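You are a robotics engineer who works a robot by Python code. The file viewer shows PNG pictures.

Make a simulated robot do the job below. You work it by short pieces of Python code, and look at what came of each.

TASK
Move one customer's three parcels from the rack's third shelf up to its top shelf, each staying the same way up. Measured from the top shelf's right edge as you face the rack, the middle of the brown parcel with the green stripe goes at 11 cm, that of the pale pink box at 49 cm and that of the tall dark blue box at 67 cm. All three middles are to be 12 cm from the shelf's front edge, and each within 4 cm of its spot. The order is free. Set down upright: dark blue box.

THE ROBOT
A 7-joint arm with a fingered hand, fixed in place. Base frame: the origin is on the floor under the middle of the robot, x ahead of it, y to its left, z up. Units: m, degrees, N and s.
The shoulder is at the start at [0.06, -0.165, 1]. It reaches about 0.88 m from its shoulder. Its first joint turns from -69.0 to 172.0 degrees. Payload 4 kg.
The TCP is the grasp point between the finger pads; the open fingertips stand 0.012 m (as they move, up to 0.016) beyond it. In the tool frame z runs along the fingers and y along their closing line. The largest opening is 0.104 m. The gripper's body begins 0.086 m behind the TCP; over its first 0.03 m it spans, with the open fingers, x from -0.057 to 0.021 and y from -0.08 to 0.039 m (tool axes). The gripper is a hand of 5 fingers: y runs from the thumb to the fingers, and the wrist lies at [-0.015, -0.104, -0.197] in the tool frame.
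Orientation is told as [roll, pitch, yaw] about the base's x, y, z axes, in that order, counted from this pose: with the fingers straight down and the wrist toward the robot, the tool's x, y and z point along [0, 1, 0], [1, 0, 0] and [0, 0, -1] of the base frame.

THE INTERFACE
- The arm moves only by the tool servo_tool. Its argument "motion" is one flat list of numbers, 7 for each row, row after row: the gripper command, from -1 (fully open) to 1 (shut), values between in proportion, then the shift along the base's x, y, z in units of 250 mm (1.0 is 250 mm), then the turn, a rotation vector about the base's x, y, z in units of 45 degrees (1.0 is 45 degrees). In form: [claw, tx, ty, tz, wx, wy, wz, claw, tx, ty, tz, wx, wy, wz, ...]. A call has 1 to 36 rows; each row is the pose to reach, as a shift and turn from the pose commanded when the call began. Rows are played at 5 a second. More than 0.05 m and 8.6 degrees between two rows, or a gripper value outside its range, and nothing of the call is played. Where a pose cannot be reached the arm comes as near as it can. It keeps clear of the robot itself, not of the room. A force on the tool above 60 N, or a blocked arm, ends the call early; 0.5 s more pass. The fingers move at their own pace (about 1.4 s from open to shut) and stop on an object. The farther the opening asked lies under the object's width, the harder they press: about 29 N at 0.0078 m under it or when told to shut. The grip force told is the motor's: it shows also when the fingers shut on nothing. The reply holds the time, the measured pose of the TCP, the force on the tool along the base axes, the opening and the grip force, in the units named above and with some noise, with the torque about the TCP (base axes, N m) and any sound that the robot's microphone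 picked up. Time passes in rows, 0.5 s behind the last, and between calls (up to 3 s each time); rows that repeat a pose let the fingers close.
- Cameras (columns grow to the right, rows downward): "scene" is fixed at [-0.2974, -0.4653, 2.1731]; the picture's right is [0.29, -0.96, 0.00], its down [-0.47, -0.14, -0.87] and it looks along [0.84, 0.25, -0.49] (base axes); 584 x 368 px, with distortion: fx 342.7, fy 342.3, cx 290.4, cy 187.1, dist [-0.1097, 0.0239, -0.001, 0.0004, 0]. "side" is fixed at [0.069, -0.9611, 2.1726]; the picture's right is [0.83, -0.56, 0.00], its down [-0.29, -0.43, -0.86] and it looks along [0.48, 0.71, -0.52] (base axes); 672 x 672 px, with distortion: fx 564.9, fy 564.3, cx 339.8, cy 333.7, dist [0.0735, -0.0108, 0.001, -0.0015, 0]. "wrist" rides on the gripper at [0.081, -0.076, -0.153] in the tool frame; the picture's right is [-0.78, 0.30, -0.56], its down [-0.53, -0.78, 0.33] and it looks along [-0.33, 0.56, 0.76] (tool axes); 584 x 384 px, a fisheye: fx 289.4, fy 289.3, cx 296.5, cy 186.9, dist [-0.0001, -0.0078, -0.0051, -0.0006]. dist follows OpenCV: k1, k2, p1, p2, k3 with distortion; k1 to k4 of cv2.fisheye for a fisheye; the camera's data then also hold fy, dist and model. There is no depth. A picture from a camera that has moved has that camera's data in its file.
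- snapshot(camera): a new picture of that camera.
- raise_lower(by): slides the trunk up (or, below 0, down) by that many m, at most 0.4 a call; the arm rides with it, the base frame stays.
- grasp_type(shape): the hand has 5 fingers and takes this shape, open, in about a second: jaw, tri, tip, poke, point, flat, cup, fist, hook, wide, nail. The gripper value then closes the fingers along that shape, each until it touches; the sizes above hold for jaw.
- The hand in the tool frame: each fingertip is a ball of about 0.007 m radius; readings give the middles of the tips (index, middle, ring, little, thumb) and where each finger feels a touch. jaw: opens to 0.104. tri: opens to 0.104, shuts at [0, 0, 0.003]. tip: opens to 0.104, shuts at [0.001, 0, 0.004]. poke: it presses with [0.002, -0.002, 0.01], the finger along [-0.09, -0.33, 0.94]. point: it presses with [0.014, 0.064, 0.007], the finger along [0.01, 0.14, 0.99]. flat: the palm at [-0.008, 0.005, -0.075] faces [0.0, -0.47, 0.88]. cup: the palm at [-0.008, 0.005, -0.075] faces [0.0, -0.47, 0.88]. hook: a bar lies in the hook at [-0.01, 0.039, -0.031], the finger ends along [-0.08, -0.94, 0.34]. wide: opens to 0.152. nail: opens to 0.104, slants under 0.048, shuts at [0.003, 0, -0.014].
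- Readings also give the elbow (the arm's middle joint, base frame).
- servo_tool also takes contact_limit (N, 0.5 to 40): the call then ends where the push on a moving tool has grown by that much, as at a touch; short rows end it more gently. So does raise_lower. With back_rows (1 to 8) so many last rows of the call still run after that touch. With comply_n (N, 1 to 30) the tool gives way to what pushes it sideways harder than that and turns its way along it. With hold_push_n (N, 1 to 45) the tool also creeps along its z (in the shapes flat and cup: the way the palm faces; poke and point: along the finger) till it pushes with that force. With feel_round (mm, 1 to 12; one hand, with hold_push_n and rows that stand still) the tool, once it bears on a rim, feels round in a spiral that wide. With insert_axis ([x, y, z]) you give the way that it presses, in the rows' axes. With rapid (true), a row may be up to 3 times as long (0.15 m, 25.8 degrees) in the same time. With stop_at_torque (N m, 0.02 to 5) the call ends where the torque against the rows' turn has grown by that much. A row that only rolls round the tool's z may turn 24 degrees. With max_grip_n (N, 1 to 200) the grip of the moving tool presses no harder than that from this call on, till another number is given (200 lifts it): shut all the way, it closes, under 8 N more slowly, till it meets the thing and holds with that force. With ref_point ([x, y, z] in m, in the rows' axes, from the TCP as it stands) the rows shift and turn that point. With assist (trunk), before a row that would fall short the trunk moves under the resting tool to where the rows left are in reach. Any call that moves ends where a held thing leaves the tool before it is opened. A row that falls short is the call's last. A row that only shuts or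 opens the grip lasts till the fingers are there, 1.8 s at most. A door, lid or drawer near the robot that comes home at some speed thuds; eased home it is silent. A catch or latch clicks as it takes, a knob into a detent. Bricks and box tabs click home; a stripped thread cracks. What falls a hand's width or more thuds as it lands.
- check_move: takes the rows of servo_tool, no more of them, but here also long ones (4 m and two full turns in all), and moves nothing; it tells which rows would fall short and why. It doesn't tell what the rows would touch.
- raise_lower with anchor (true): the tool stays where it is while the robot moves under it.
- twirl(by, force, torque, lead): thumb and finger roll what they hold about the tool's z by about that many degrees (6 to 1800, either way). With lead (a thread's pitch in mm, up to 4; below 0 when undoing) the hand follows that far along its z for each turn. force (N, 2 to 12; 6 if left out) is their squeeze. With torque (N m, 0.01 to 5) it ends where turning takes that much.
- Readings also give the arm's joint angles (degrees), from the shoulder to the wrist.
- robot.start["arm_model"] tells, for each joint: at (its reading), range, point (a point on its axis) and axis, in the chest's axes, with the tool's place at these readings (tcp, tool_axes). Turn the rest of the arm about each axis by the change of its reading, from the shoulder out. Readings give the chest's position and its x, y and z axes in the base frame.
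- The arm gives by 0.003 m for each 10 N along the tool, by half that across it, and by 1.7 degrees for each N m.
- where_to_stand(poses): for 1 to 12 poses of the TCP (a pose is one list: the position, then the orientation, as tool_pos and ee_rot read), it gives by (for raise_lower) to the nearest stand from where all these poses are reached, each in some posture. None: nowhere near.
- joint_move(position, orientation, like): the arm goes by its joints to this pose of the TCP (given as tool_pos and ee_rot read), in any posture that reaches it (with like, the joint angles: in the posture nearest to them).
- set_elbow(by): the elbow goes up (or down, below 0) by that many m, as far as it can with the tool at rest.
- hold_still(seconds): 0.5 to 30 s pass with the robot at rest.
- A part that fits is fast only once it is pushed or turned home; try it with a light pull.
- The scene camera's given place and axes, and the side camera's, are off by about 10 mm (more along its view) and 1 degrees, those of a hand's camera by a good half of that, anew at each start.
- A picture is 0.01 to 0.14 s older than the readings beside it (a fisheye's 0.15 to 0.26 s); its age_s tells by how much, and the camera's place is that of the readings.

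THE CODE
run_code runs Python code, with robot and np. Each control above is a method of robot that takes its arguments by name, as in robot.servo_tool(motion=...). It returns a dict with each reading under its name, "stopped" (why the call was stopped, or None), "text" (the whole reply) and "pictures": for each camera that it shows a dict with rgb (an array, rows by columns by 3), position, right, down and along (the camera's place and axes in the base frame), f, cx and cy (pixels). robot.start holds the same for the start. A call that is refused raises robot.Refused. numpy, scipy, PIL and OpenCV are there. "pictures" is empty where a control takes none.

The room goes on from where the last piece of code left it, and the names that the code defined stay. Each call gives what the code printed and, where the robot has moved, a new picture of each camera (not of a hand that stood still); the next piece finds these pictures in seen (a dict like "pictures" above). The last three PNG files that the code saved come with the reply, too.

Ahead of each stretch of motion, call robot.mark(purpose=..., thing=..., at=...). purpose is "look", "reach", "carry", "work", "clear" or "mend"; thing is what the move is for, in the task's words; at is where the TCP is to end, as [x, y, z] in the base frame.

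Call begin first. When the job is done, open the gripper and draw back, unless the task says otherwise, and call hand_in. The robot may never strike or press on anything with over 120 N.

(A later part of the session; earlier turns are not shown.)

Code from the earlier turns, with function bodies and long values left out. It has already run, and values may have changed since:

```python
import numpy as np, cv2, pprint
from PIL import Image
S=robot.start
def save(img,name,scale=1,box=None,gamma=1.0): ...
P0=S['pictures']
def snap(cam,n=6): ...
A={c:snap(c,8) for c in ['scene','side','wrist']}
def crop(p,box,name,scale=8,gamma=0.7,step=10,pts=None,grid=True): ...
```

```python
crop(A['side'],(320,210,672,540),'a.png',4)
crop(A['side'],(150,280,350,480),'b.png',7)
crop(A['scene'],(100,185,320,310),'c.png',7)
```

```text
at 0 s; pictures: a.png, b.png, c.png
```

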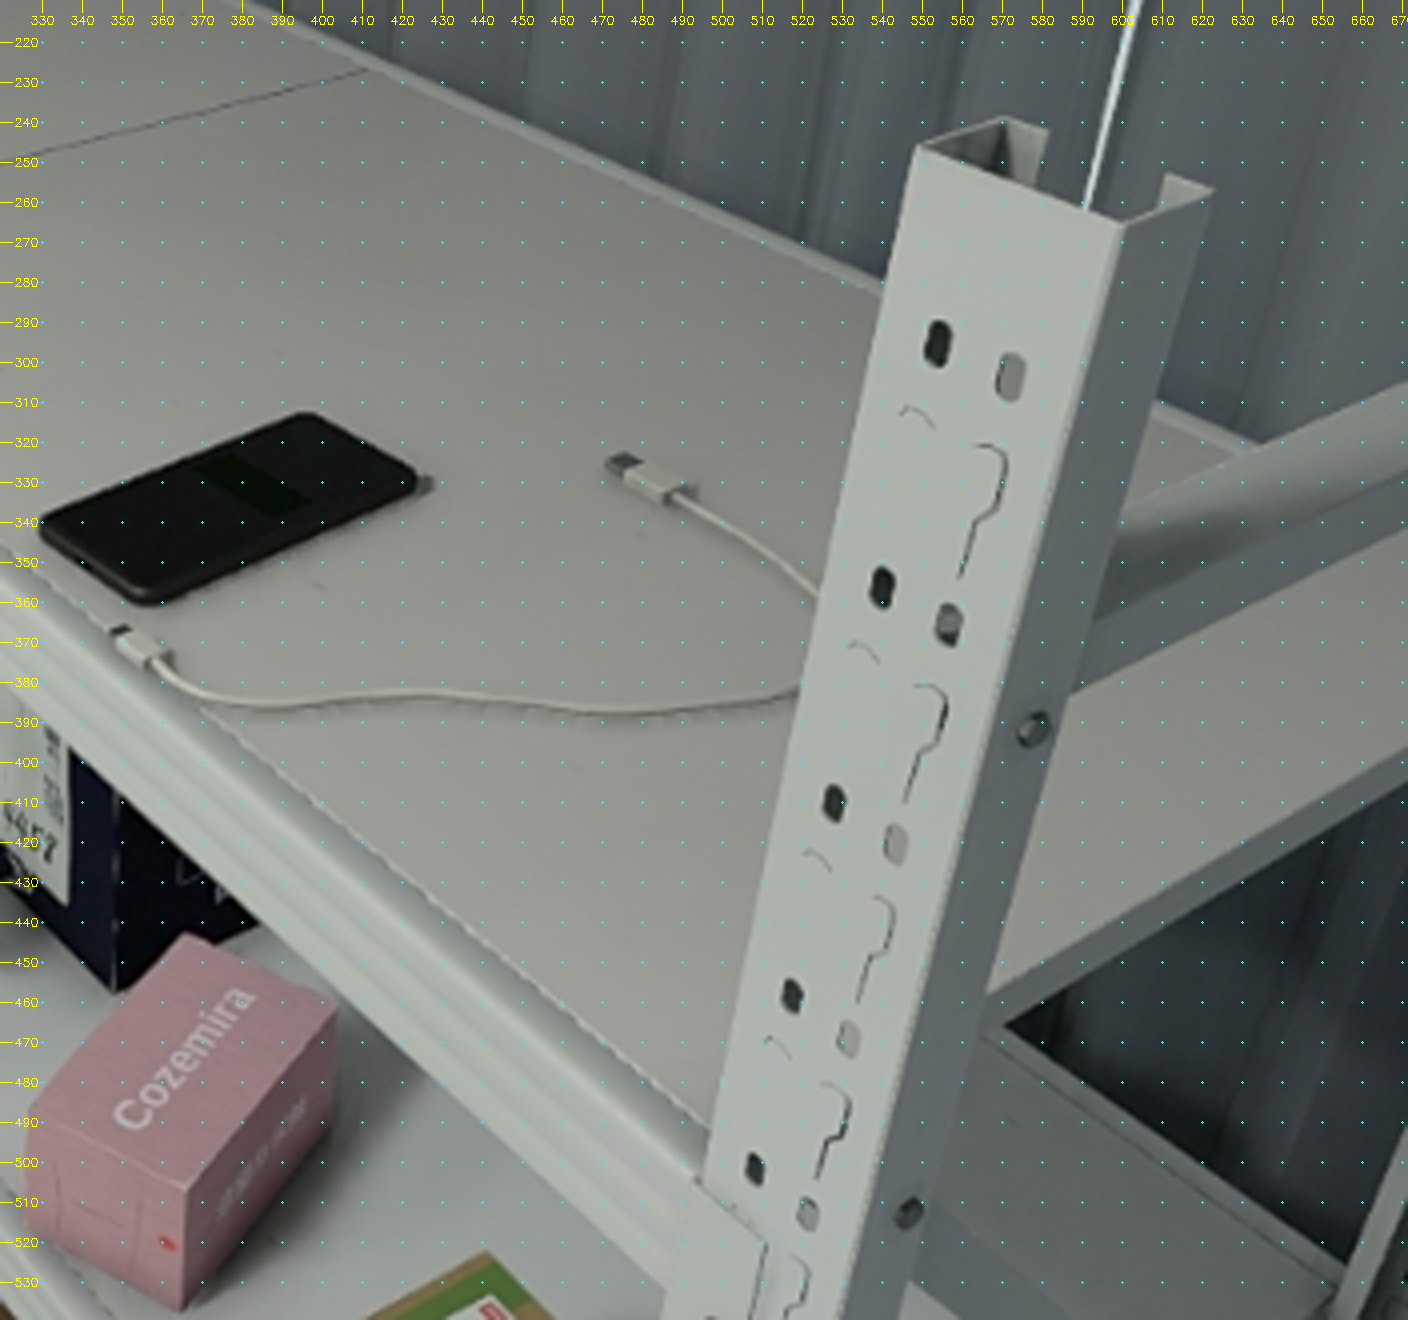

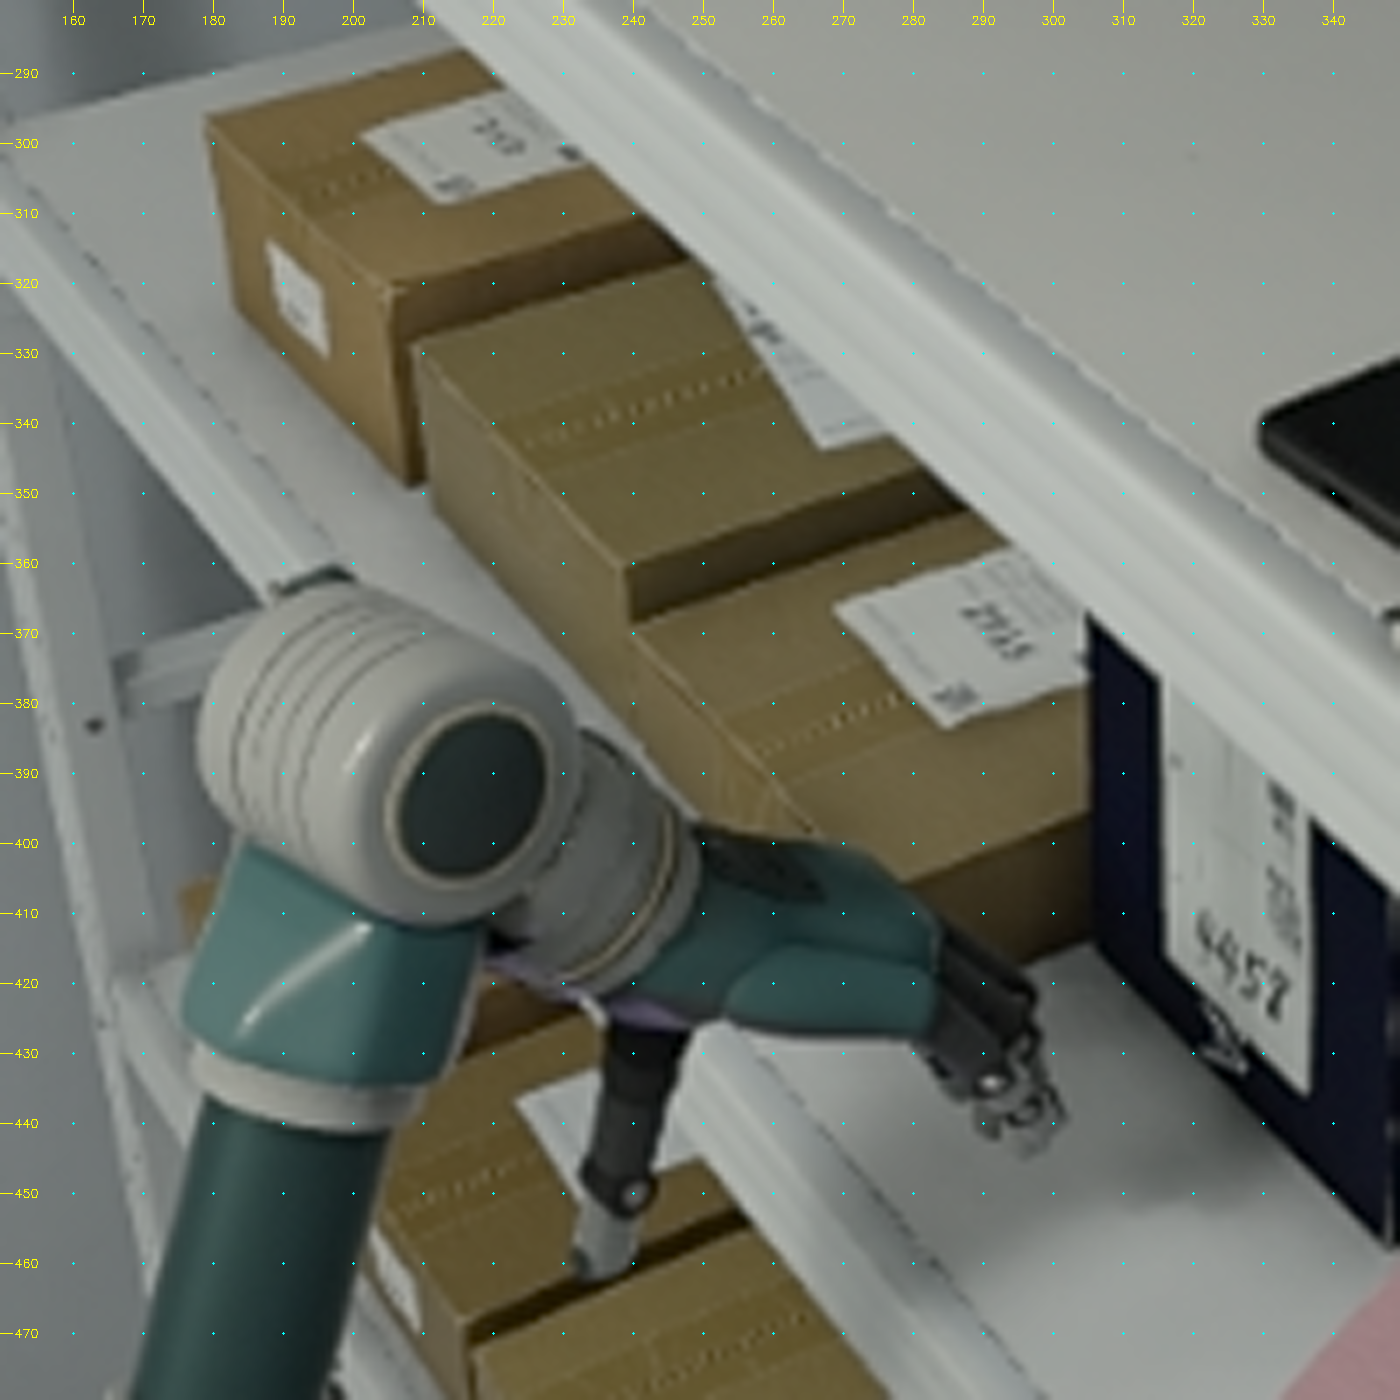

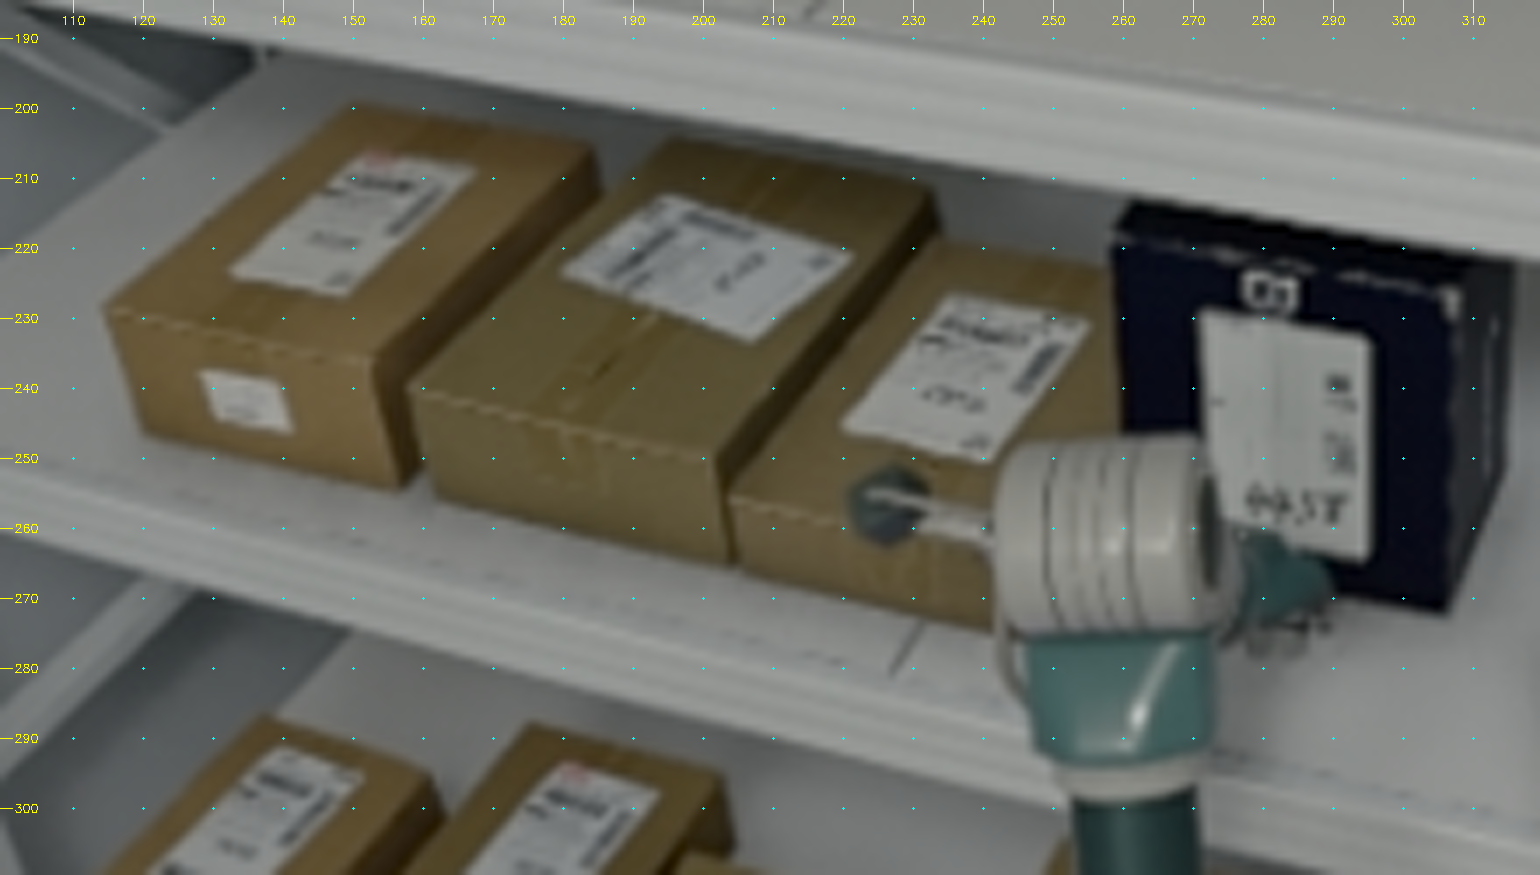

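```python
from scipy.spatial.transform import Rotation as Rot
from scipy.optimize import least_squares
def camR(p): 
    R=np.array([p['right'],p['down'],p['along']]); u,s,vt=np.linalg.svd(R); return u@vt
def proj(p,X,d=None):
    X=np.atleast_2d(X).astype(float); R=camR(p); c=np.array(p['position'],float)
    if d is None: d=p.get('d')
    if d is not None:
        c=c+R.T@d[:3]; R=Rot.from_rotvec(d[3:]).as_matrix()@R
    Y=(X-c)@R.T; k=p['dist']
    if p['model']=='fisheye':
        r=np.hypot(Y[:,0],Y[:,1])+1e-12; th=np.arctan2(r,Y[:,2]); td=th*(1+k[0]*th**2+k[1]*th**4+k[2]*th**6+k[3]*th**8)
        x=Y[:,0]/r*td; y=Y[:,1]/r*td
    else:
        a=Y[:,0]/Y[:,2]; b=Y[:,1]/Y[:,2]; r2=a*a+b*b; g=1+k[0]*r2+k[1]*r2**2+k[4]*r2**3
        x=a*g+2*k[2]*a*b+k[3]*(r2+2*a*a); y=b*g+k[2]*(r2+2*b*b)+2*k[3]*a*b
    return np.c_[p['f']*x+p['cx'],p['fy']*y+p['cy']]
def tri(obs,x0=(0.6,-0.2,1.4)):
    f=lambda X:np.concatenate([proj(p,X)[0]-np.array(uv) for p,uv in obs])
    r=least_squares(f,x0); return r.x,r.fun
def onz(p,uv,z,x0=(0.6,-0.2)):
    r=least_squares(lambda a:proj(p,[a[0],a[1],z])[0]-np.array(uv),x0); return np.r_[r.x,z]
np.set_printoptions(precision=4,suppress=True,linewidth=160)
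M={ # scene, side
'seamF':((214.3,187.3),(231.5,272.5)),
'seamB':((270,134.3),(412,226.7)),
'boltLF':((25.4,112.2),(110.2,117.3)),
'boltLB':((121.3,83),(268.5,105.2)),
'boltLF2':((40.3,153.8),(123.2,175.5)),
'postTL':((520.8,105.6),(548.7,246)),
'postTR':((546.6,107.6),(599.7,265.5)),
'h1a':((524,125),(554,295.3)),'h1b':((533.2,126.2),(572.2,303.7)),
'h2a':((515.5,153.2),(540.2,356.3)),'h2b':((524.3,154),(556.7,365.7)),
'h3a':((507.4,179),(528,410.3)),'h3b':((515.7,180),(543.5,420.3)),
'h4a':((499.5,203),(517.6,458.3)),'h4b':((507.6,204),(531.8,469.2)),
'h5a':((492,225.3),(508.2,501.8)),'h5b':((499.8,226.5),(521.6,513)),
'rivet':((485,246.7),(498.5,542.3)),
'plug1':((358.8,207.7),(349.6,367.2)),
'plug2':((373.6,168.6),(475.3,325.3)),
'pinkTFL':((328.3,287.2),(326.8,487.5)),
'pinkTFR':((357.4,284.3),(366.2,506.8)),
'pinkTBL':((322.6,257.6),(366.3,442.5)),
'pinkTBR':((347.6,256.3),(404,460.5)),
'pinkBFL':((328.5,305),(325.8,515.7)),
'pinkBFR':((355.3,303),(365,537.8)),
'pinkdot':((353.7,294.3),(361.4,520.3)),
'brTBL':((394.6,271.3),(441.3,522.3)),
'brTFL':((388.3,314.7),(348.7,574.7)),
'brTFR':((434.6,324.5),(398.5,641.7)),
'brBFL':((384.2,337.3),(347.6,614.5)),
'brLab1':((400,274.8),(442.3,533.3)),
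'brLab2':((426.6,280),(477.7,571)),
'brLab3':((426.2,313.2),(407,614.8)),
'brLab4':((396,306.6),(374,571)),
'blBFR':((306.5,272.3),(348.5,458)),
'blLabBR':((295,264.8),(336.5,436.3)),
'b1TFL':((114.3,228.5),(179,296.3)),
'b1TFR':((152.8,236),(205.8,321)),
'b1BFL':((120,246.3),(183.3,323.3)),
'b1BFR':((156.7,254.6),(208.3,349.3)),
'b2TFL':((157.8,239.8),(208.5,328.7)),
'b2TFR':((202,250),(239,360.7)),
'b3TFL':((203.7,255.2),(240.3,369.5)),
'b3Lab1':((219.7,245.5),(268.6,366.3)),
'b3Lab2':((240.7,250.6),(284.7,383.3)),
}
for k,(a,b) in M.items():
    X,e=tri([(A['scene'],a),(A['side'],b)]); print(k,X,e.round(1))
crop(A['wrist'],(0,0,300,220),'a.png',5)
crop(A['wrist'],(230,0,530,220),'b.png',5)
crop(A['wrist'],(230,160,530,384),'c.png',5)
```

```text
seamF [ 0.4561 -0.0113  1.701 ] [-0.3 -1.7 -0.2  1.1]
seamB [ 0.907  -0.0191  1.7026] [-0.2 -1.7 -0.1  1. ]
boltLF [0.4582 0.6871 1.8734] [-0.1 -1.1 -0.1  0.8]
boltLB [0.914  0.6721 1.8683] [-0.1 -1.  -0.   0.6]
boltLF2 [0.4592 0.6866 1.7221] [-0.2 -1.3 -0.1  1. ]
postTL [ 0.4294 -0.7128  2.0041] [-0.  -0.1 -0.   0. ]
postTR [ 0.4251 -0.7586  2.006 ] [ 0.   0.2  0.  -0.1]
h1a [ 0.4271 -0.728   1.9687] [-0.1 -0.8 -0.   0.3]
h1b [ 0.4262 -0.7449  1.969 ] [-0.1 -1.  -0.1  0.4]
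h2a [ 0.4275 -0.7276  1.9109] [-0.4 -2.2 -0.2  0.9]
h2b [ 0.4264 -0.7445  1.9116] [-0.4 -2.  -0.1  0.8]
h3a [ 0.4273 -0.7272  1.8532] [-0.7 -2.9 -0.3  1.2]
h3b [ 0.427  -0.7439  1.8537] [-0.7 -3.  -0.3  1.2]
h4a [ 0.4278 -0.7266  1.7951] [-0.9 -3.7 -0.4  1.6]
h4b [ 0.427  -0.7435  1.7957] [-1.  -3.6 -0.4  1.5]
h5a [ 0.4279 -0.7261  1.7366] [-1.2 -4.2 -0.5  1.8]
h5b [ 0.4274 -0.7429  1.7373] [-1.3 -4.4 -0.5  1.8]
rivet [ 0.4261 -0.7256  1.6777] [-1.5 -4.7 -0.6  2. ]
plug1 [ 0.4511 -0.4197  1.7127] [-0.6 -2.7 -0.3  1.5]
plug2 [ 0.682  -0.438   1.7157] [-0.3 -1.9 -0.2  1. ]
pinkTFL [ 0.4482 -0.3579  1.4214] [-0.8 -2.9 -0.4  1.7]
pinkTFR [ 0.4729 -0.4403  1.4341] [-0.9 -3.3 -0.5  1.8]
pinkTBL [ 0.5661 -0.3141  1.4321] [-0.8 -3.3 -0.5  1.9]
pinkTBR [ 0.5939 -0.3924  1.4338] [-0.9 -3.3 -0.5  1.8]
pinkBFL [ 0.4418 -0.3624  1.3573] [-1.2 -4.  -0.7  2.3]
pinkBFR [ 0.4718 -0.4408  1.3586] [-1.3 -4.1 -0.7  2.2]
pinkdot [ 0.4692 -0.4328  1.3961] [-1.2 -3.9 -0.6  2.1]
brTBL [ 0.5426 -0.5435  1.4522] [-1.1 -3.8 -0.5  1.9]
brTFL [ 0.3718 -0.5344  1.4462] [-1.4 -4.3 -0.7  2.2]
brTFR [ 0.3672 -0.6517  1.4534] [-2.2 -5.7 -0.9  2.6]
brBFL [ 0.3692 -0.536   1.3573] [-1.7 -4.9 -0.8  2.5]
brLab1 [ 0.5291 -0.5601  1.4533] [-1.1 -3.7 -0.5  1.8]
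brLab2 [ 0.5242 -0.6374  1.4568] [-1.3 -4.  -0.6  1.8]
brLab3 [ 0.3984 -0.6313  1.455 ] [-1.9 -5.4 -0.8  2.5]
brLab4 [ 0.4034 -0.5525  1.4503] [-1.5 -4.6 -0.7  2.3]
blBFR [ 0.5611 -0.263   1.3554] [-0.7 -2.7 -0.4  1.6]
blLabBR [ 0.559  -0.2221  1.3831] [-0.8 -3.2 -0.5  1.9]
b1TFL [0.4874 0.4642 1.4326] [-0.4 -2.1 -0.3  1.5]
b1TFR [0.4952 0.2939 1.4318] [-0.4 -2.2 -0.3  1.5]
b1BFL [0.4867 0.4635 1.3464] [-0.3 -1.7 -0.2  1.3]
b1BFR [0.4916 0.2949 1.3456] [-0.4 -1.8 -0.3  1.3]
b2TFL [0.4923 0.2726 1.4205] [-0.4 -1.9 -0.3  1.4]
b2TFR [0.4918 0.0909 1.4217] [-0.5 -2.4 -0.3  1.7]
b3TFL [0.4912 0.0872 1.3991] [-0.5 -2.3 -0.3  1.5]
b3Lab1 [0.5493 0.0537 1.4052] [-0.4 -2.1 -0.3  1.4]
b3Lab2 [ 0.5467 -0.0289  1.406 ] [-0.5 -2.5 -0.4  1.6]
at 0 s; pictures: a.png, b.png, c.png
```

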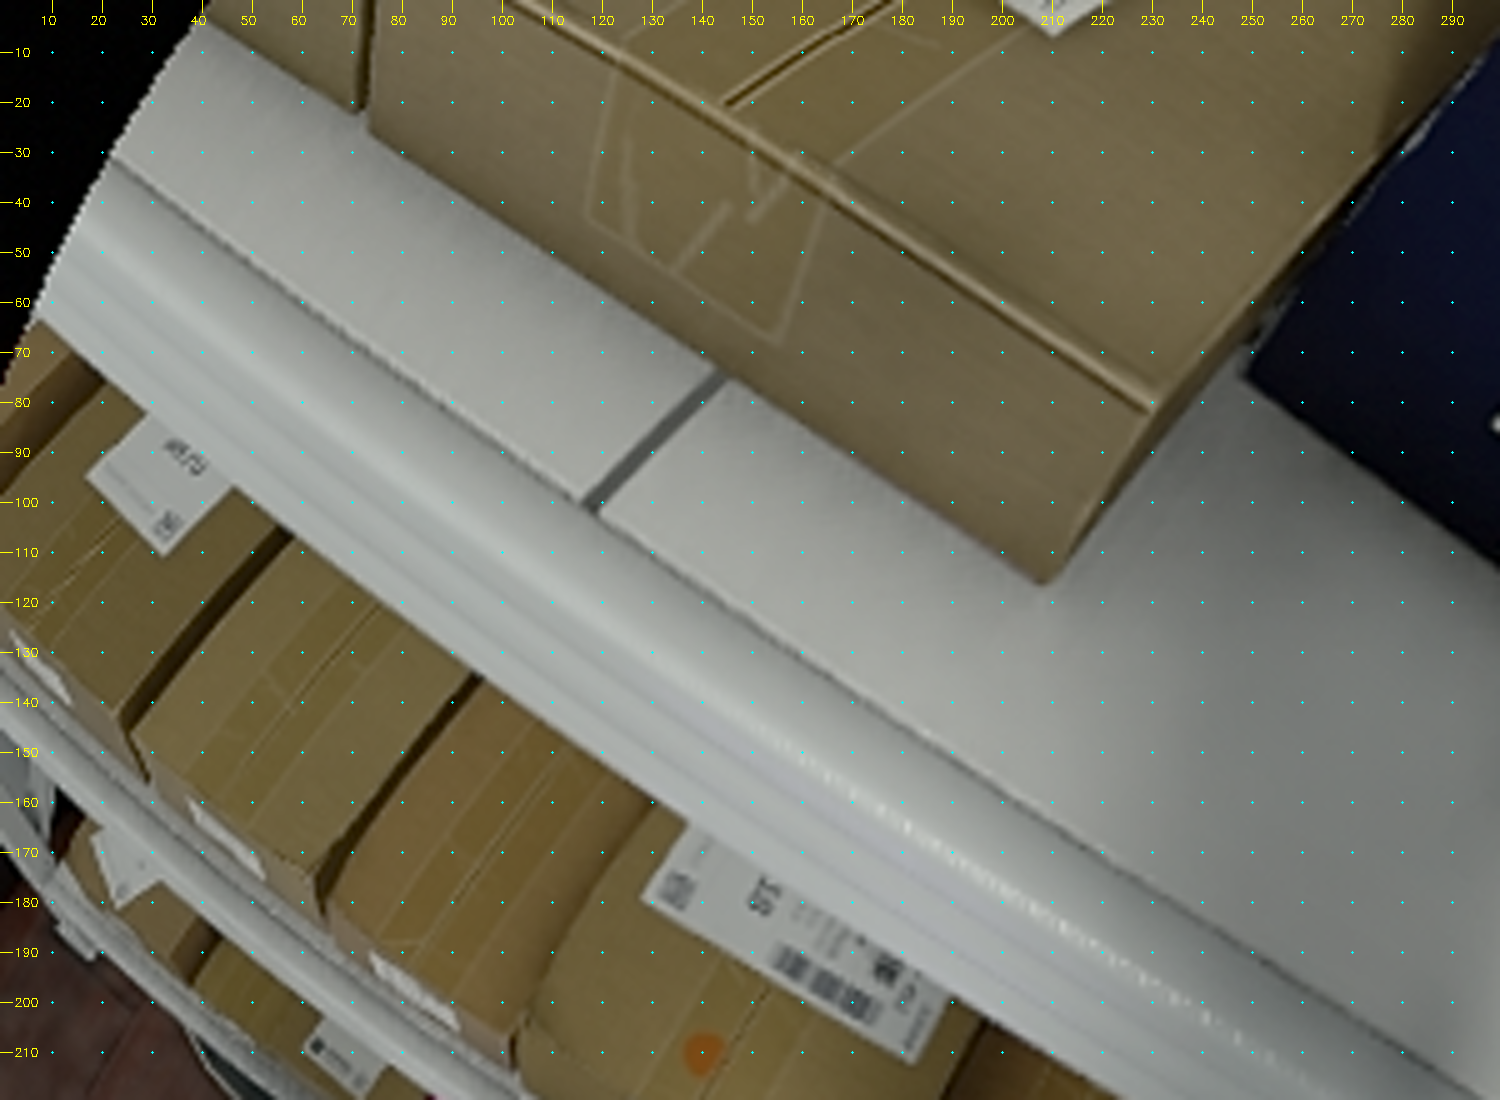

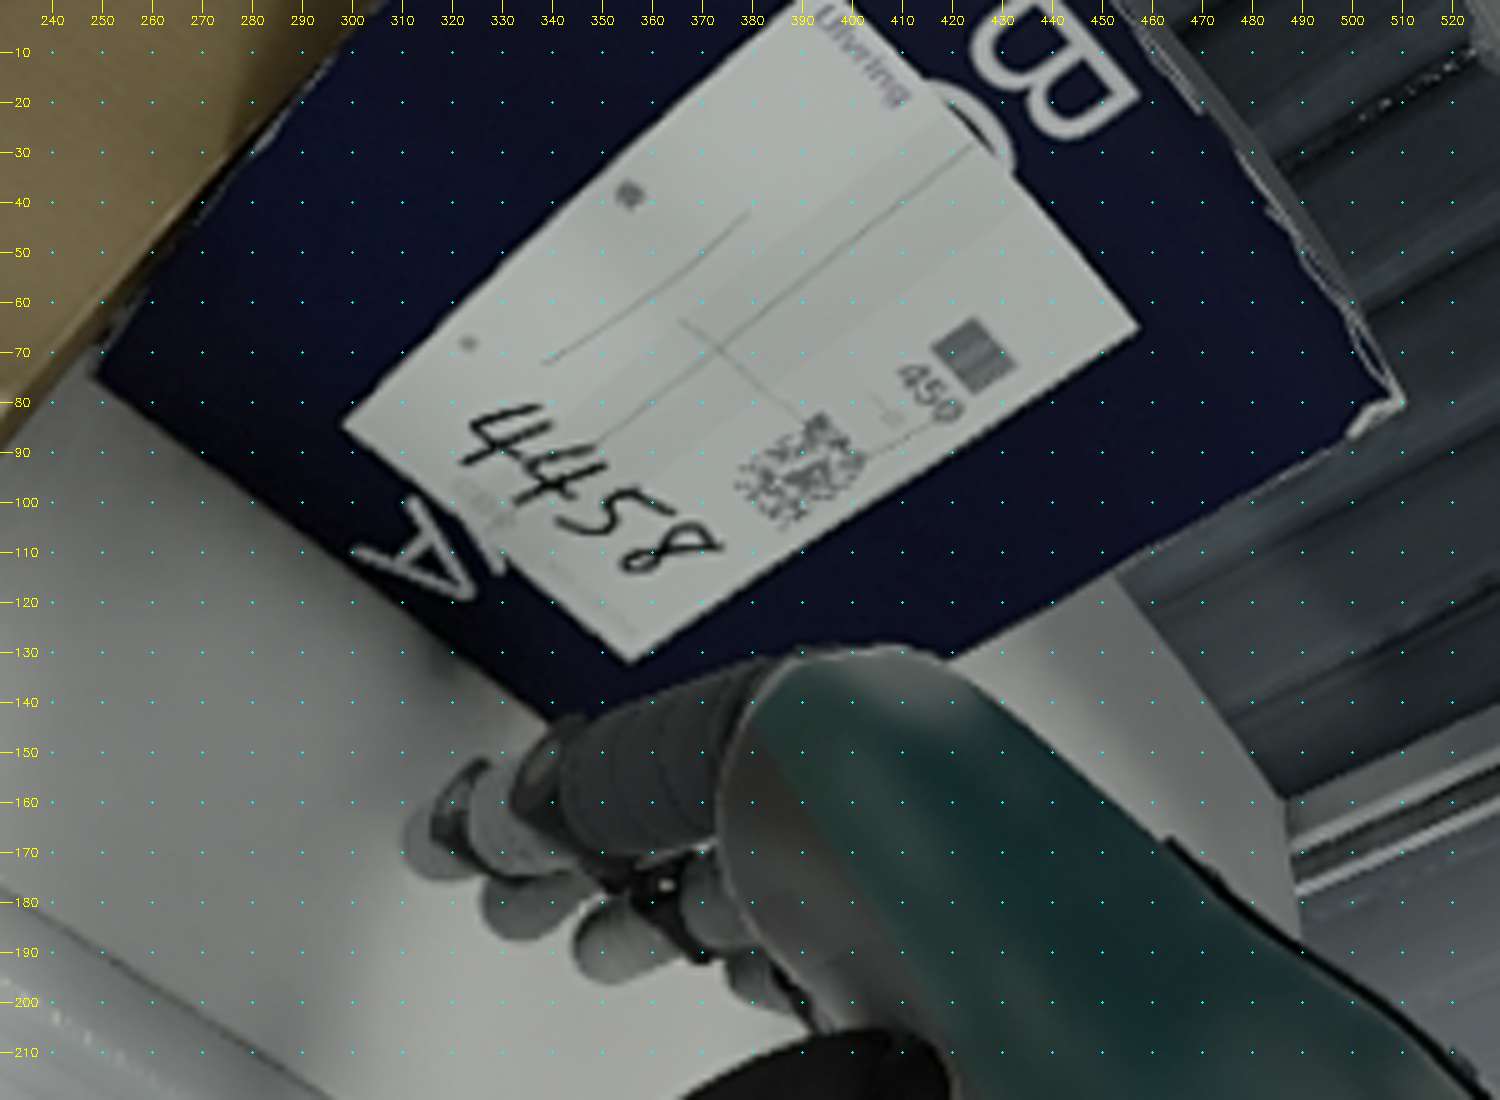

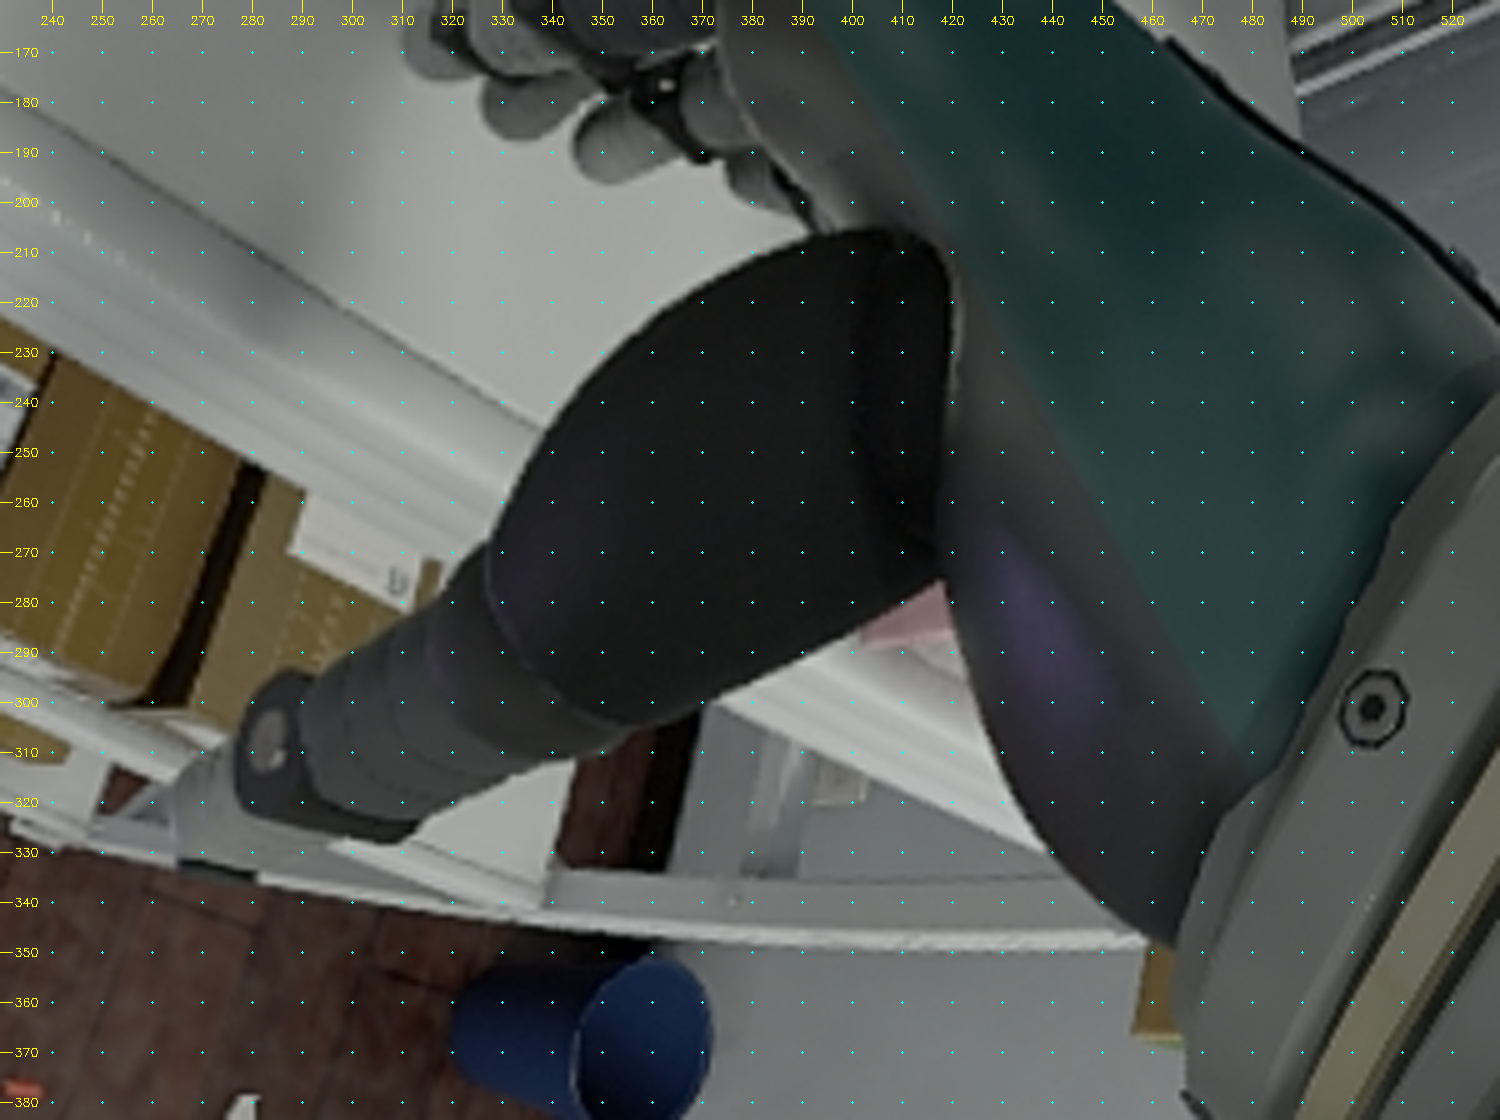

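```python
R0=np.array([[0,1,0],[1,0,0],[0,0,-1.]]).T
def Rtool(rpy): return Rot.from_euler('xyz',rpy,degrees=True).as_matrix()@R0
def rpy_of(R): return Rot.from_matrix(R@R0.T).as_euler('xyz',degrees=True)
OBS={}
for k,(a,b) in M.items(): OBS[k]=[('scene',a),('side',b)]
def add(k,**kw):
    OBS.setdefault(k,[]); OBS[k]+=list(kw.items())
add('seam3F',wrist=(117.5,101.5),scene=(226.7,281.2))
add('b2BFR',wrist=(71,22),scene=(203.5,265.5))
add('b3Lab2',wrist=(210,6.8))
add('blBFL',wrist=(247.7,75),side=(305.5,414.5))
add('blLabBL',wrist=(297.7,84.5),side=(316,416.5))
add('blLabBR',wrist=(355.5,132.3))
add('blLabTR',wrist=(457.7,65),scene=(295.3,232.7))
add('blTFR',wrist=(510.5,80),scene=(308,226))
add('bldot',wrist=(355.3,38.6),side=(317.5,388.3),scene=(273.5,242))
add('blsq',wrist=(424.3,70.7),side=(332.6,394),scene=(290.7,239.5))
add('odot',wrist=(140,210.3),side=(276.5,530.5),scene=(249,344))
Rt=Rtool(S['ee_rot']); tp=np.array(S['tool_pos']); tips=tp+np.array(S['fingertips'])@Rt.T
print(tips)
for c in A: print(c,proj(A[c],tips).round(1).tolist())
# arm model
am=S['arm_model']; ch=np.array(S['chest position']); 
for pnt in am['point']: print(np.array(pnt)+ch, proj(A['side'],np.array(pnt)+ch), proj(A['scene'],np.array(pnt)+ch))
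print(proj(A['scene'],A['wrist']['position']),proj(A['side'],A['wrist']['position']))
crop(A['side'],(215,400,325,480),'a.png',12,pts=list(proj(A['side'],tips)))
crop(A['side'],(230,490,330,570),'b.png',10)
crop(A['scene'],(215,235,305,368),'c.png',9,pts=list(proj(A['scene'],tips)))
```

```text
[[ 0.4838 -0.1655  1.3954]
 [ 0.4852 -0.1822  1.394 ]
 [ 0.4846 -0.199   1.3969]
 [ 0.4832 -0.2141  1.4167]
 [ 0.3667 -0.1717  1.3956]]
scene [[271.1, 270.2], [276.2, 271.3], [281.0, 271.8], [285.3, 268.4], [260.1, 296.5]]
side [[290.3, 432.2], [295.0, 437.0], [298.9, 440.6], [301.8, 437.6], [239.2, 456.7]]
wrist [[312.6, 169.5], [328.1, 180.7], [345.6, 191.3], [376.1, 194.8], [266.5, 325.4]]
[ 0.0599 -0.0942  1.0003] [[103.4457 636.6594]] [[207.1198 451.7869]]
[ 0.0599 -0.1642  1.0004] [[112.3869 665.3113]] [[228.164  459.6855]]
[ 0.0936 -0.1903  1.0931] [[125.3225 638.3064]] [[237.8757 437.6568]]
[ 0.1786 -0.2324  1.3123] [[159.6881 555.3963]] [[257.8704 373.8519]]
[ 0.2215 -0.229   1.4074] [[175.4223 504.9399]] [[260.5962 338.3194]]
[ 0.3178 -0.1815  1.5966] [[204.9209 383.7794]] [[253.0504 255.9308]]
[ 0.351  -0.1817  1.5528] [[225.7264 397.5123]] [[258.6792 260.6559]]
[[227.4727 255.1434]] [[204.3967 374.1679]]
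at 0 s; pictures: a.png, b.png, c.png
```

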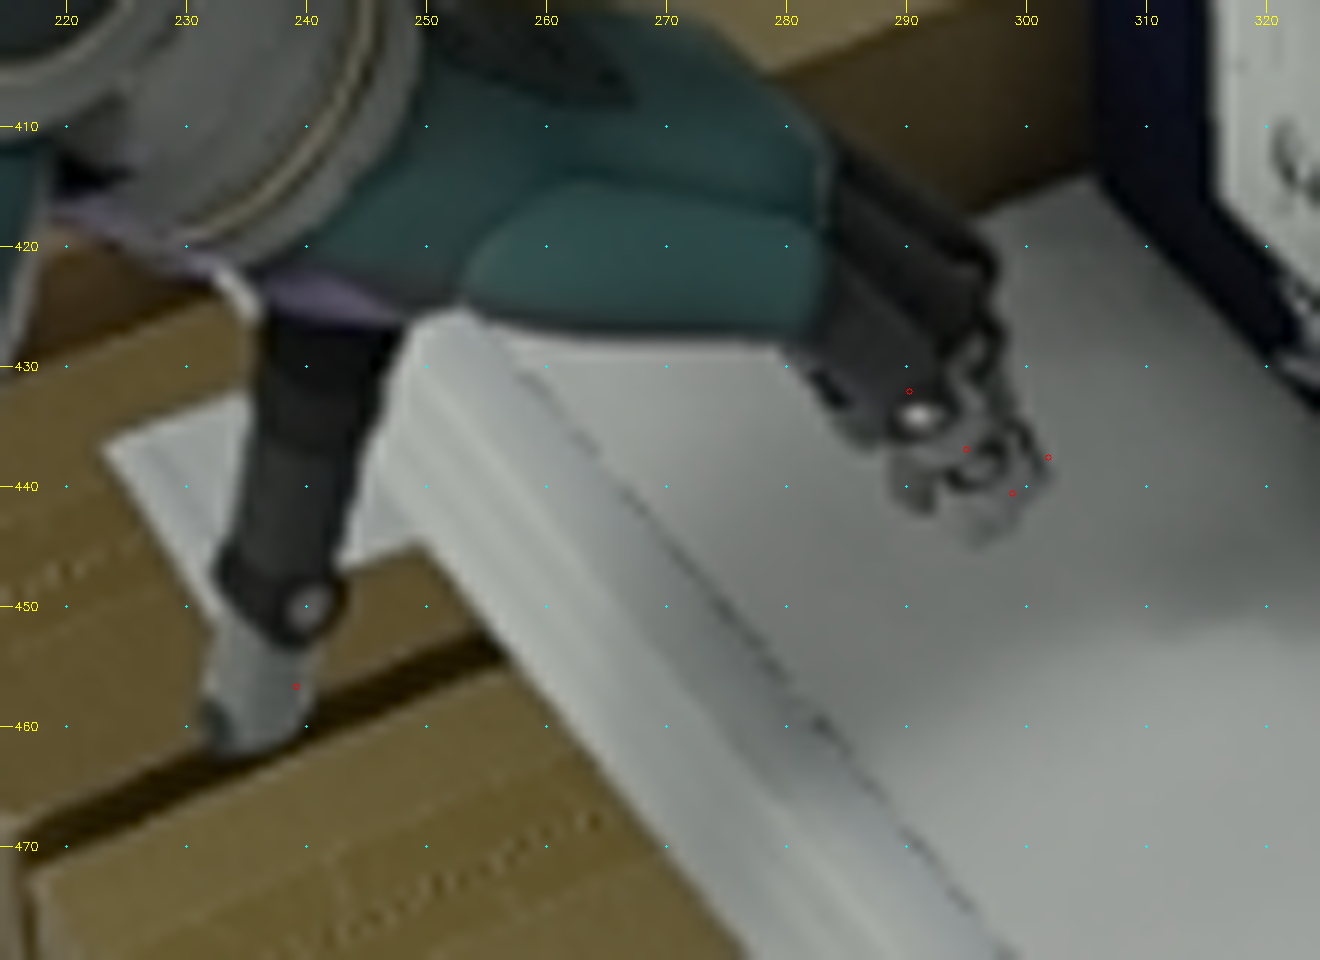

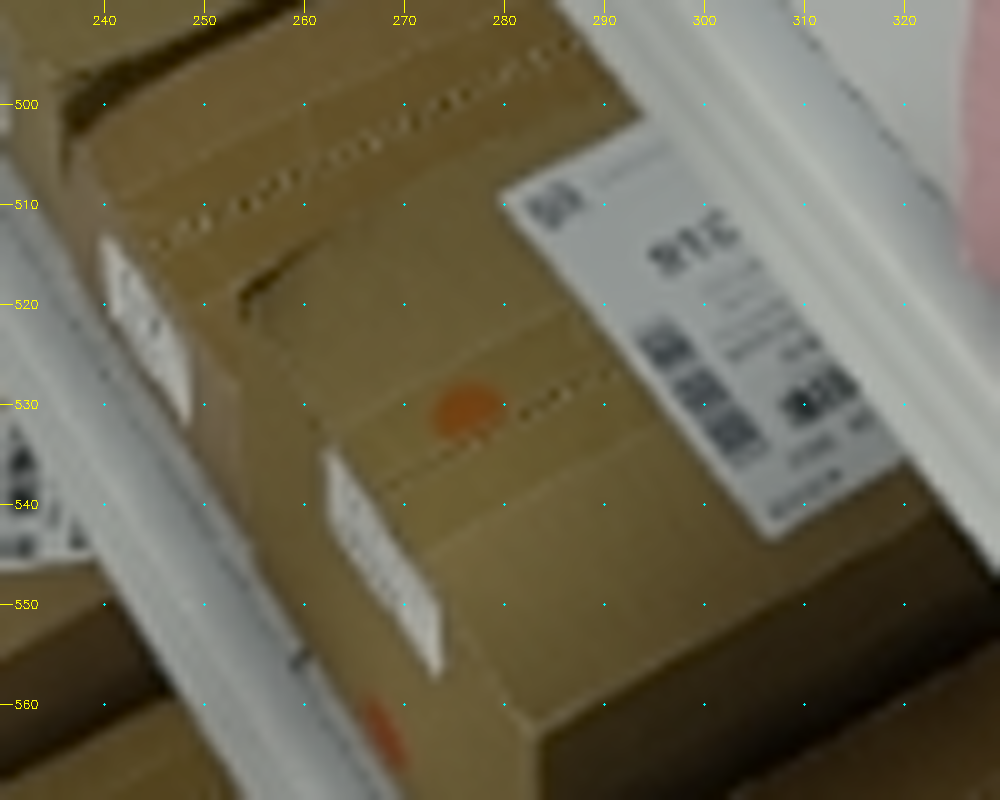

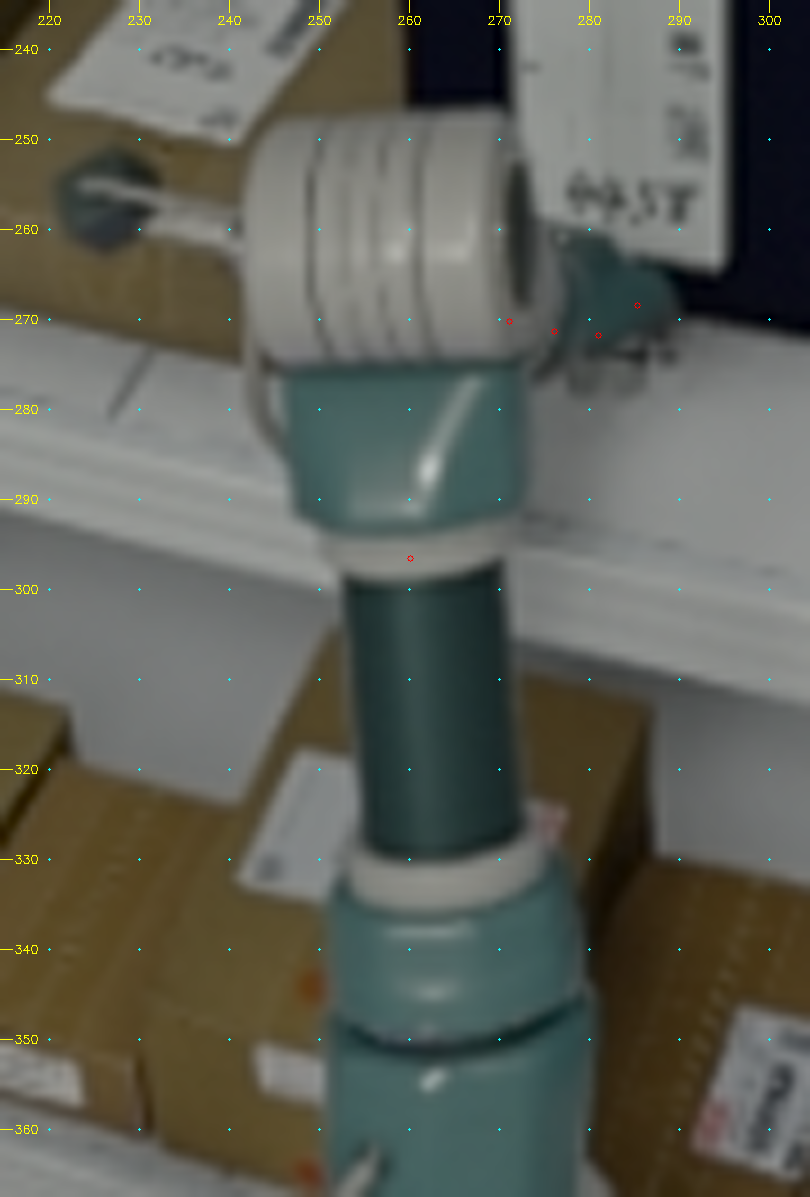

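```python
add('lowLab1',wrist=(127.7,179),side=(279.5,509.2),scene=(240.7,332.3))
add('lowLab2',wrist=(182.5,212.3),side=(306.7,543.7))
KNOWN=[('side',tips[4],(235.8,459),1.0),('side',tips[2],(296.2,442.3),1.0),('side',tips[1],(291.7,439.3),1.2),('side',tips[0],(287.2,434.3),1.5),
('scene',tips[1],(279.3,276),1.5),('scene',tips[2],(284,276.3),1.5),
('wrist',tips[0],(317.5,168),1.5),('wrist',tips[1],(334,179.5),1.5),('wrist',tips[2],(351.7,189),1.5),('wrist',tips[4],(272.5,322.5),3),
('scene',A['wrist']['position'],(226.5,256.5),4)]
cams=['scene','side','wrist']; names=list(OBS)
X0=np.array([tri([(A[c],uv) for c,uv in OBS[k]])[0] for k in names])
def unpack(v): return {c:v[6*i:6*i+6] for i,c in enumerate(cams)},dict(zip(names,v[18:].reshape(-1,3)))
def res(v):
    D,X=unpack(v); r=[]
    for c in cams:
        s=0.6 if c=='wrist' else 1
        r+=list(D[c][:3]/(s*np.array([.006,.006,.012])))+list(D[c][3:]/np.radians(0.6*s))
    for c in cams:
        ks=[(k,uv) for k in names for cc,uv in OBS[k] if cc==c]
        r+=list(((proj(A[c],[X[k] for k,_ in ks],D[c])-np.array([uv for _,uv in ks]))/(0.5 if c!='wrist' else 0.8)).ravel())
    for c,P,uv,s in KNOWN: r+=list((proj(A[c],P,D[c])[0]-uv)/s)
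    def same(ks,ax,s):
        a=np.array([X[k][ax] for k in ks]); return list((a-a.mean())/s)
    r+=same(['seamF','seamB'],2,.001)+same(['boltLF','boltLB'],2,.001)+same(['postTL','postTR'],2,.001)
    for ax in (0,1):
        r+=same(['h%da'%i for i in range(1,6)],ax,.0007)+same(['h%db'%i for i in range(1,6)],ax,.0007)+same(['boltLF','boltLF2'],ax,.001)+same(['seamF','seam3F'],ax,.002)
    r+=same(['seam3F','pinkBFR','brBFL','blBFR','blBFL','b1BFL','b1BFR','b2BFR'],2,.002)
    return np.array(r)
sol=least_squares(res,np.r_[np.zeros(18),X0.ravel()],loss='soft_l1')
D,X=unpack(sol.x)
for c in cams: print(c,D[c][:3],np.degrees(D[c][3:])); A[c]['d']=D[c]
for k in names: print(k,X[k],[ (proj(A[c],X[k])[0]-uv).round(1).tolist() for c,uv in OBS[k]])
for c,P,uv,s in KNOWN: print(c,(proj(A[c],P)[0]-uv).round(1))
```

```text
scene [-0.0008  0.0008  0.0195] [-0.6598  0.4886 -0.0242]
side [ 0.0002  0.0002 -0.0014] [-0.2339 -0.2609  0.2825]
wrist [-0.0037  0.0016 -0.0023] [-0.0923  0.2218 -0.2519]
seamF [ 0.4658 -0.0015  1.7008] [[0.0, -0.0], [-0.0, 0.1]]
seamB [0.931  0.0005 1.7006] [[0.0, -0.7], [-0.1, 0.2]]
boltLF [0.4674 0.7004 1.8753] [[-0.0, 0.1], [0.5, 0.2]]
boltLB [0.9289 0.6916 1.8739] [[0.3, -0.1], [-0.2, -0.4]]
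boltLF2 [0.4684 0.7    1.7238] [[-0.2, 0.1], [-0.2, 0.0]]
postTL [ 0.4497 -0.7013  1.9987] [[0.1, 0.0], [-0.0, -0.1]]
postTR [ 0.4479 -0.748   1.9993] [[-0.0, 0.5], [0.0, -0.1]]
h1a [ 0.4481 -0.7169  1.9613] [[0.0, 0.1], [0.0, -0.1]]
h1b [ 0.448  -0.7343  1.9611] [[-0.0, 0.0], [-0.0, -0.0]]
h2a [ 0.4482 -0.717   1.9014] [[-0.0, -0.2], [-0.0, 0.1]]
h2b [ 0.448  -0.7342  1.9015] [[-0.0, 0.1], [0.0, -0.0]]
h3a [ 0.4481 -0.717   1.8417] [[-0.1, -0.1], [0.0, 0.0]]
h3b [ 0.4481 -0.7342  1.8418] [[0.0, -0.0], [-0.0, 0.0]]
h4a [ 0.4482 -0.717   1.782 ] [[-0.0, -0.1], [-0.0, 0.1]]
h4b [ 0.448  -0.7342  1.782 ] [[-0.0, 0.0], [0.0, -0.0]]
h5a [ 0.4481 -0.7169  1.7221] [[-0.0, -0.1], [-0.0, 0.0]]
h5b [ 0.448  -0.7342  1.7222] [[-0.0, -0.2], [-0.0, 0.1]]
rivet [ 0.4461 -0.7169  1.6619] [[-0.0, -0.2], [-0.0, 0.1]]
plug1 [ 0.4651 -0.4077  1.7066] [[-0.0, -0.2], [-0.0, 0.1]]
plug2 [ 0.7056 -0.4233  1.708 ] [[-0.0, -0.2], [-0.0, 0.1]]
pinkTFL [ 0.4643 -0.3457  1.4114] [[0.1, 0.7], [0.1, -0.3]]
pinkTFR [ 0.4908 -0.4283  1.4221] [[0.1, 0.4], [0.1, -0.2]]
pinkTBL [ 0.5854 -0.3002  1.422 ] [[-0.1, -0.4], [-0.0, 0.2]]
pinkTBR [ 0.6155 -0.3784  1.4214] [[-0.1, -0.3], [-0.0, 0.2]]
pinkBFL [ 0.4584 -0.3506  1.3466] [[-0.1, -0.3], [-0.0, 0.2]]
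pinkBFR [ 0.4907 -0.4285  1.3443] [[-0.2, -0.1], [0.0, 0.2]]
pinkdot [ 0.4871 -0.4209  1.3839] [[-0.0, -0.1], [-0.0, 0.1]]
brTBL [ 0.5646 -0.5318  1.4367] [[-0.0, -0.1], [-0.0, 0.0]]
brTFL [ 0.3872 -0.5244  1.4334] [[0.1, 0.5], [0.1, -0.2]]
brTFR [ 0.3837 -0.6434  1.4373] [[-0.0, -0.1], [-0.0, 0.1]]
brBFL [ 0.3852 -0.5265  1.3436] [[0.1, 0.1], [0.0, -0.1]]
brLab1 [ 0.5509 -0.5487  1.4374] [[0.1, 0.2], [0.0, -0.1]]
brLab2 [ 0.5473 -0.6273  1.4384] [[0.1, 0.3], [0.0, -0.1]]
brLab3 [ 0.4159 -0.6223  1.439 ] [[-0.1, -0.2], [-0.0, 0.1]]
brLab4 [ 0.4201 -0.5424  1.4367] [[0.0, 0.0], [0.0, -0.0]]
blBFR [ 0.5809 -0.2483  1.344 ] [[-0.0, 0.4], [0.1, -0.1]]
blLabBR [ 0.5787 -0.2064  1.3725] [[-0.4, -0.3], [0.0, 0.2], [0.1, 0.1]]
b1TFL [0.5007 0.4788 1.4313] [[-0.0, -0.3], [-0.0, 0.2]]
b1TFR [0.5086 0.3076 1.43  ] [[-0.0, -0.2], [-0.0, 0.2]]
b1BFL [0.5011 0.4794 1.3438] [[0.0, 0.2], [0.0, -0.1]]
b1BFR [0.5056 0.3085 1.3434] [[0.2, 0.3], [-0.0, -0.3]]
b2TFL [0.5058 0.2862 1.4185] [[0.0, 0.1], [0.0, -0.1]]
b2TFR [0.5057 0.104  1.4185] [[-0.0, -0.2], [-0.0, 0.1]]
b3TFL [0.5055 0.1005 1.3955] [[0.0, 0.0], [0.0, -0.0]]
b3Lab1 [0.5651 0.0684 1.4006] [[0.0, 0.1], [0.0, -0.1]]
b3Lab2 [ 0.5632 -0.0139  1.3998] [[-0.1, -0.1], [-0.0, 0.2], [0.1, -0.1]]
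seam3F [ 0.4651 -0.0019  1.343 ] [[-0.1, 0.1], [0.0, -0.6]]
b2BFR [0.5068 0.1087 1.3434] [[-0.2, -0.4], [0.4, 0.4]]
blBFL [ 0.5785 -0.079   1.3446] [[-0.1, -0.2], [0.0, 0.3]]
blLabBL [ 0.5785 -0.1256  1.373 ] [[-0.2, 0.6], [0.1, -0.6]]
blLabTR [ 0.5817 -0.2077  1.5043] [[0.0, -0.1], [0.1, 0.2]]
blTFR [ 0.5824 -0.249   1.5388] [[0.0, -0.1], [0.1, 0.1]]
bldot [ 0.5793 -0.1319  1.452 ] [[0.0, 0.0], [0.0, -0.0], [-0.0, 0.0]]
blsq [ 0.5778 -0.1929  1.4768] [[-0.1, 0.3], [0.1, -0.4], [-0.0, 0.1]]
odot [ 0.5042 -0.0394  0.9692] [[0.0, -0.4], [-0.2, 0.1], [0.3, 0.0]]
lowLab1 [0.5445 0.0168 0.9705] [[0.3, 0.0], [0.0, -0.1], [-0.2, 0.1]]
lowLab2 [ 0.5489 -0.118   0.9687] [[-0.1, 0.1], [0.0, -0.0]]
side [ 0.1 -0.5]
side [-0.5  0.4]
side [ 0.1 -0.3]
side [-0.  -0.2]
scene [-0.2  0.6]
scene [-0.   0.9]
wrist [ 0.7 -0. ]
wrist [-0.6 -0.5]
wrist [-1.   0.6]
wrist [ 2.1 -0.4]
scene [2.8 3.8]
at 0 s; pictures: none, as the robot has not moved
```

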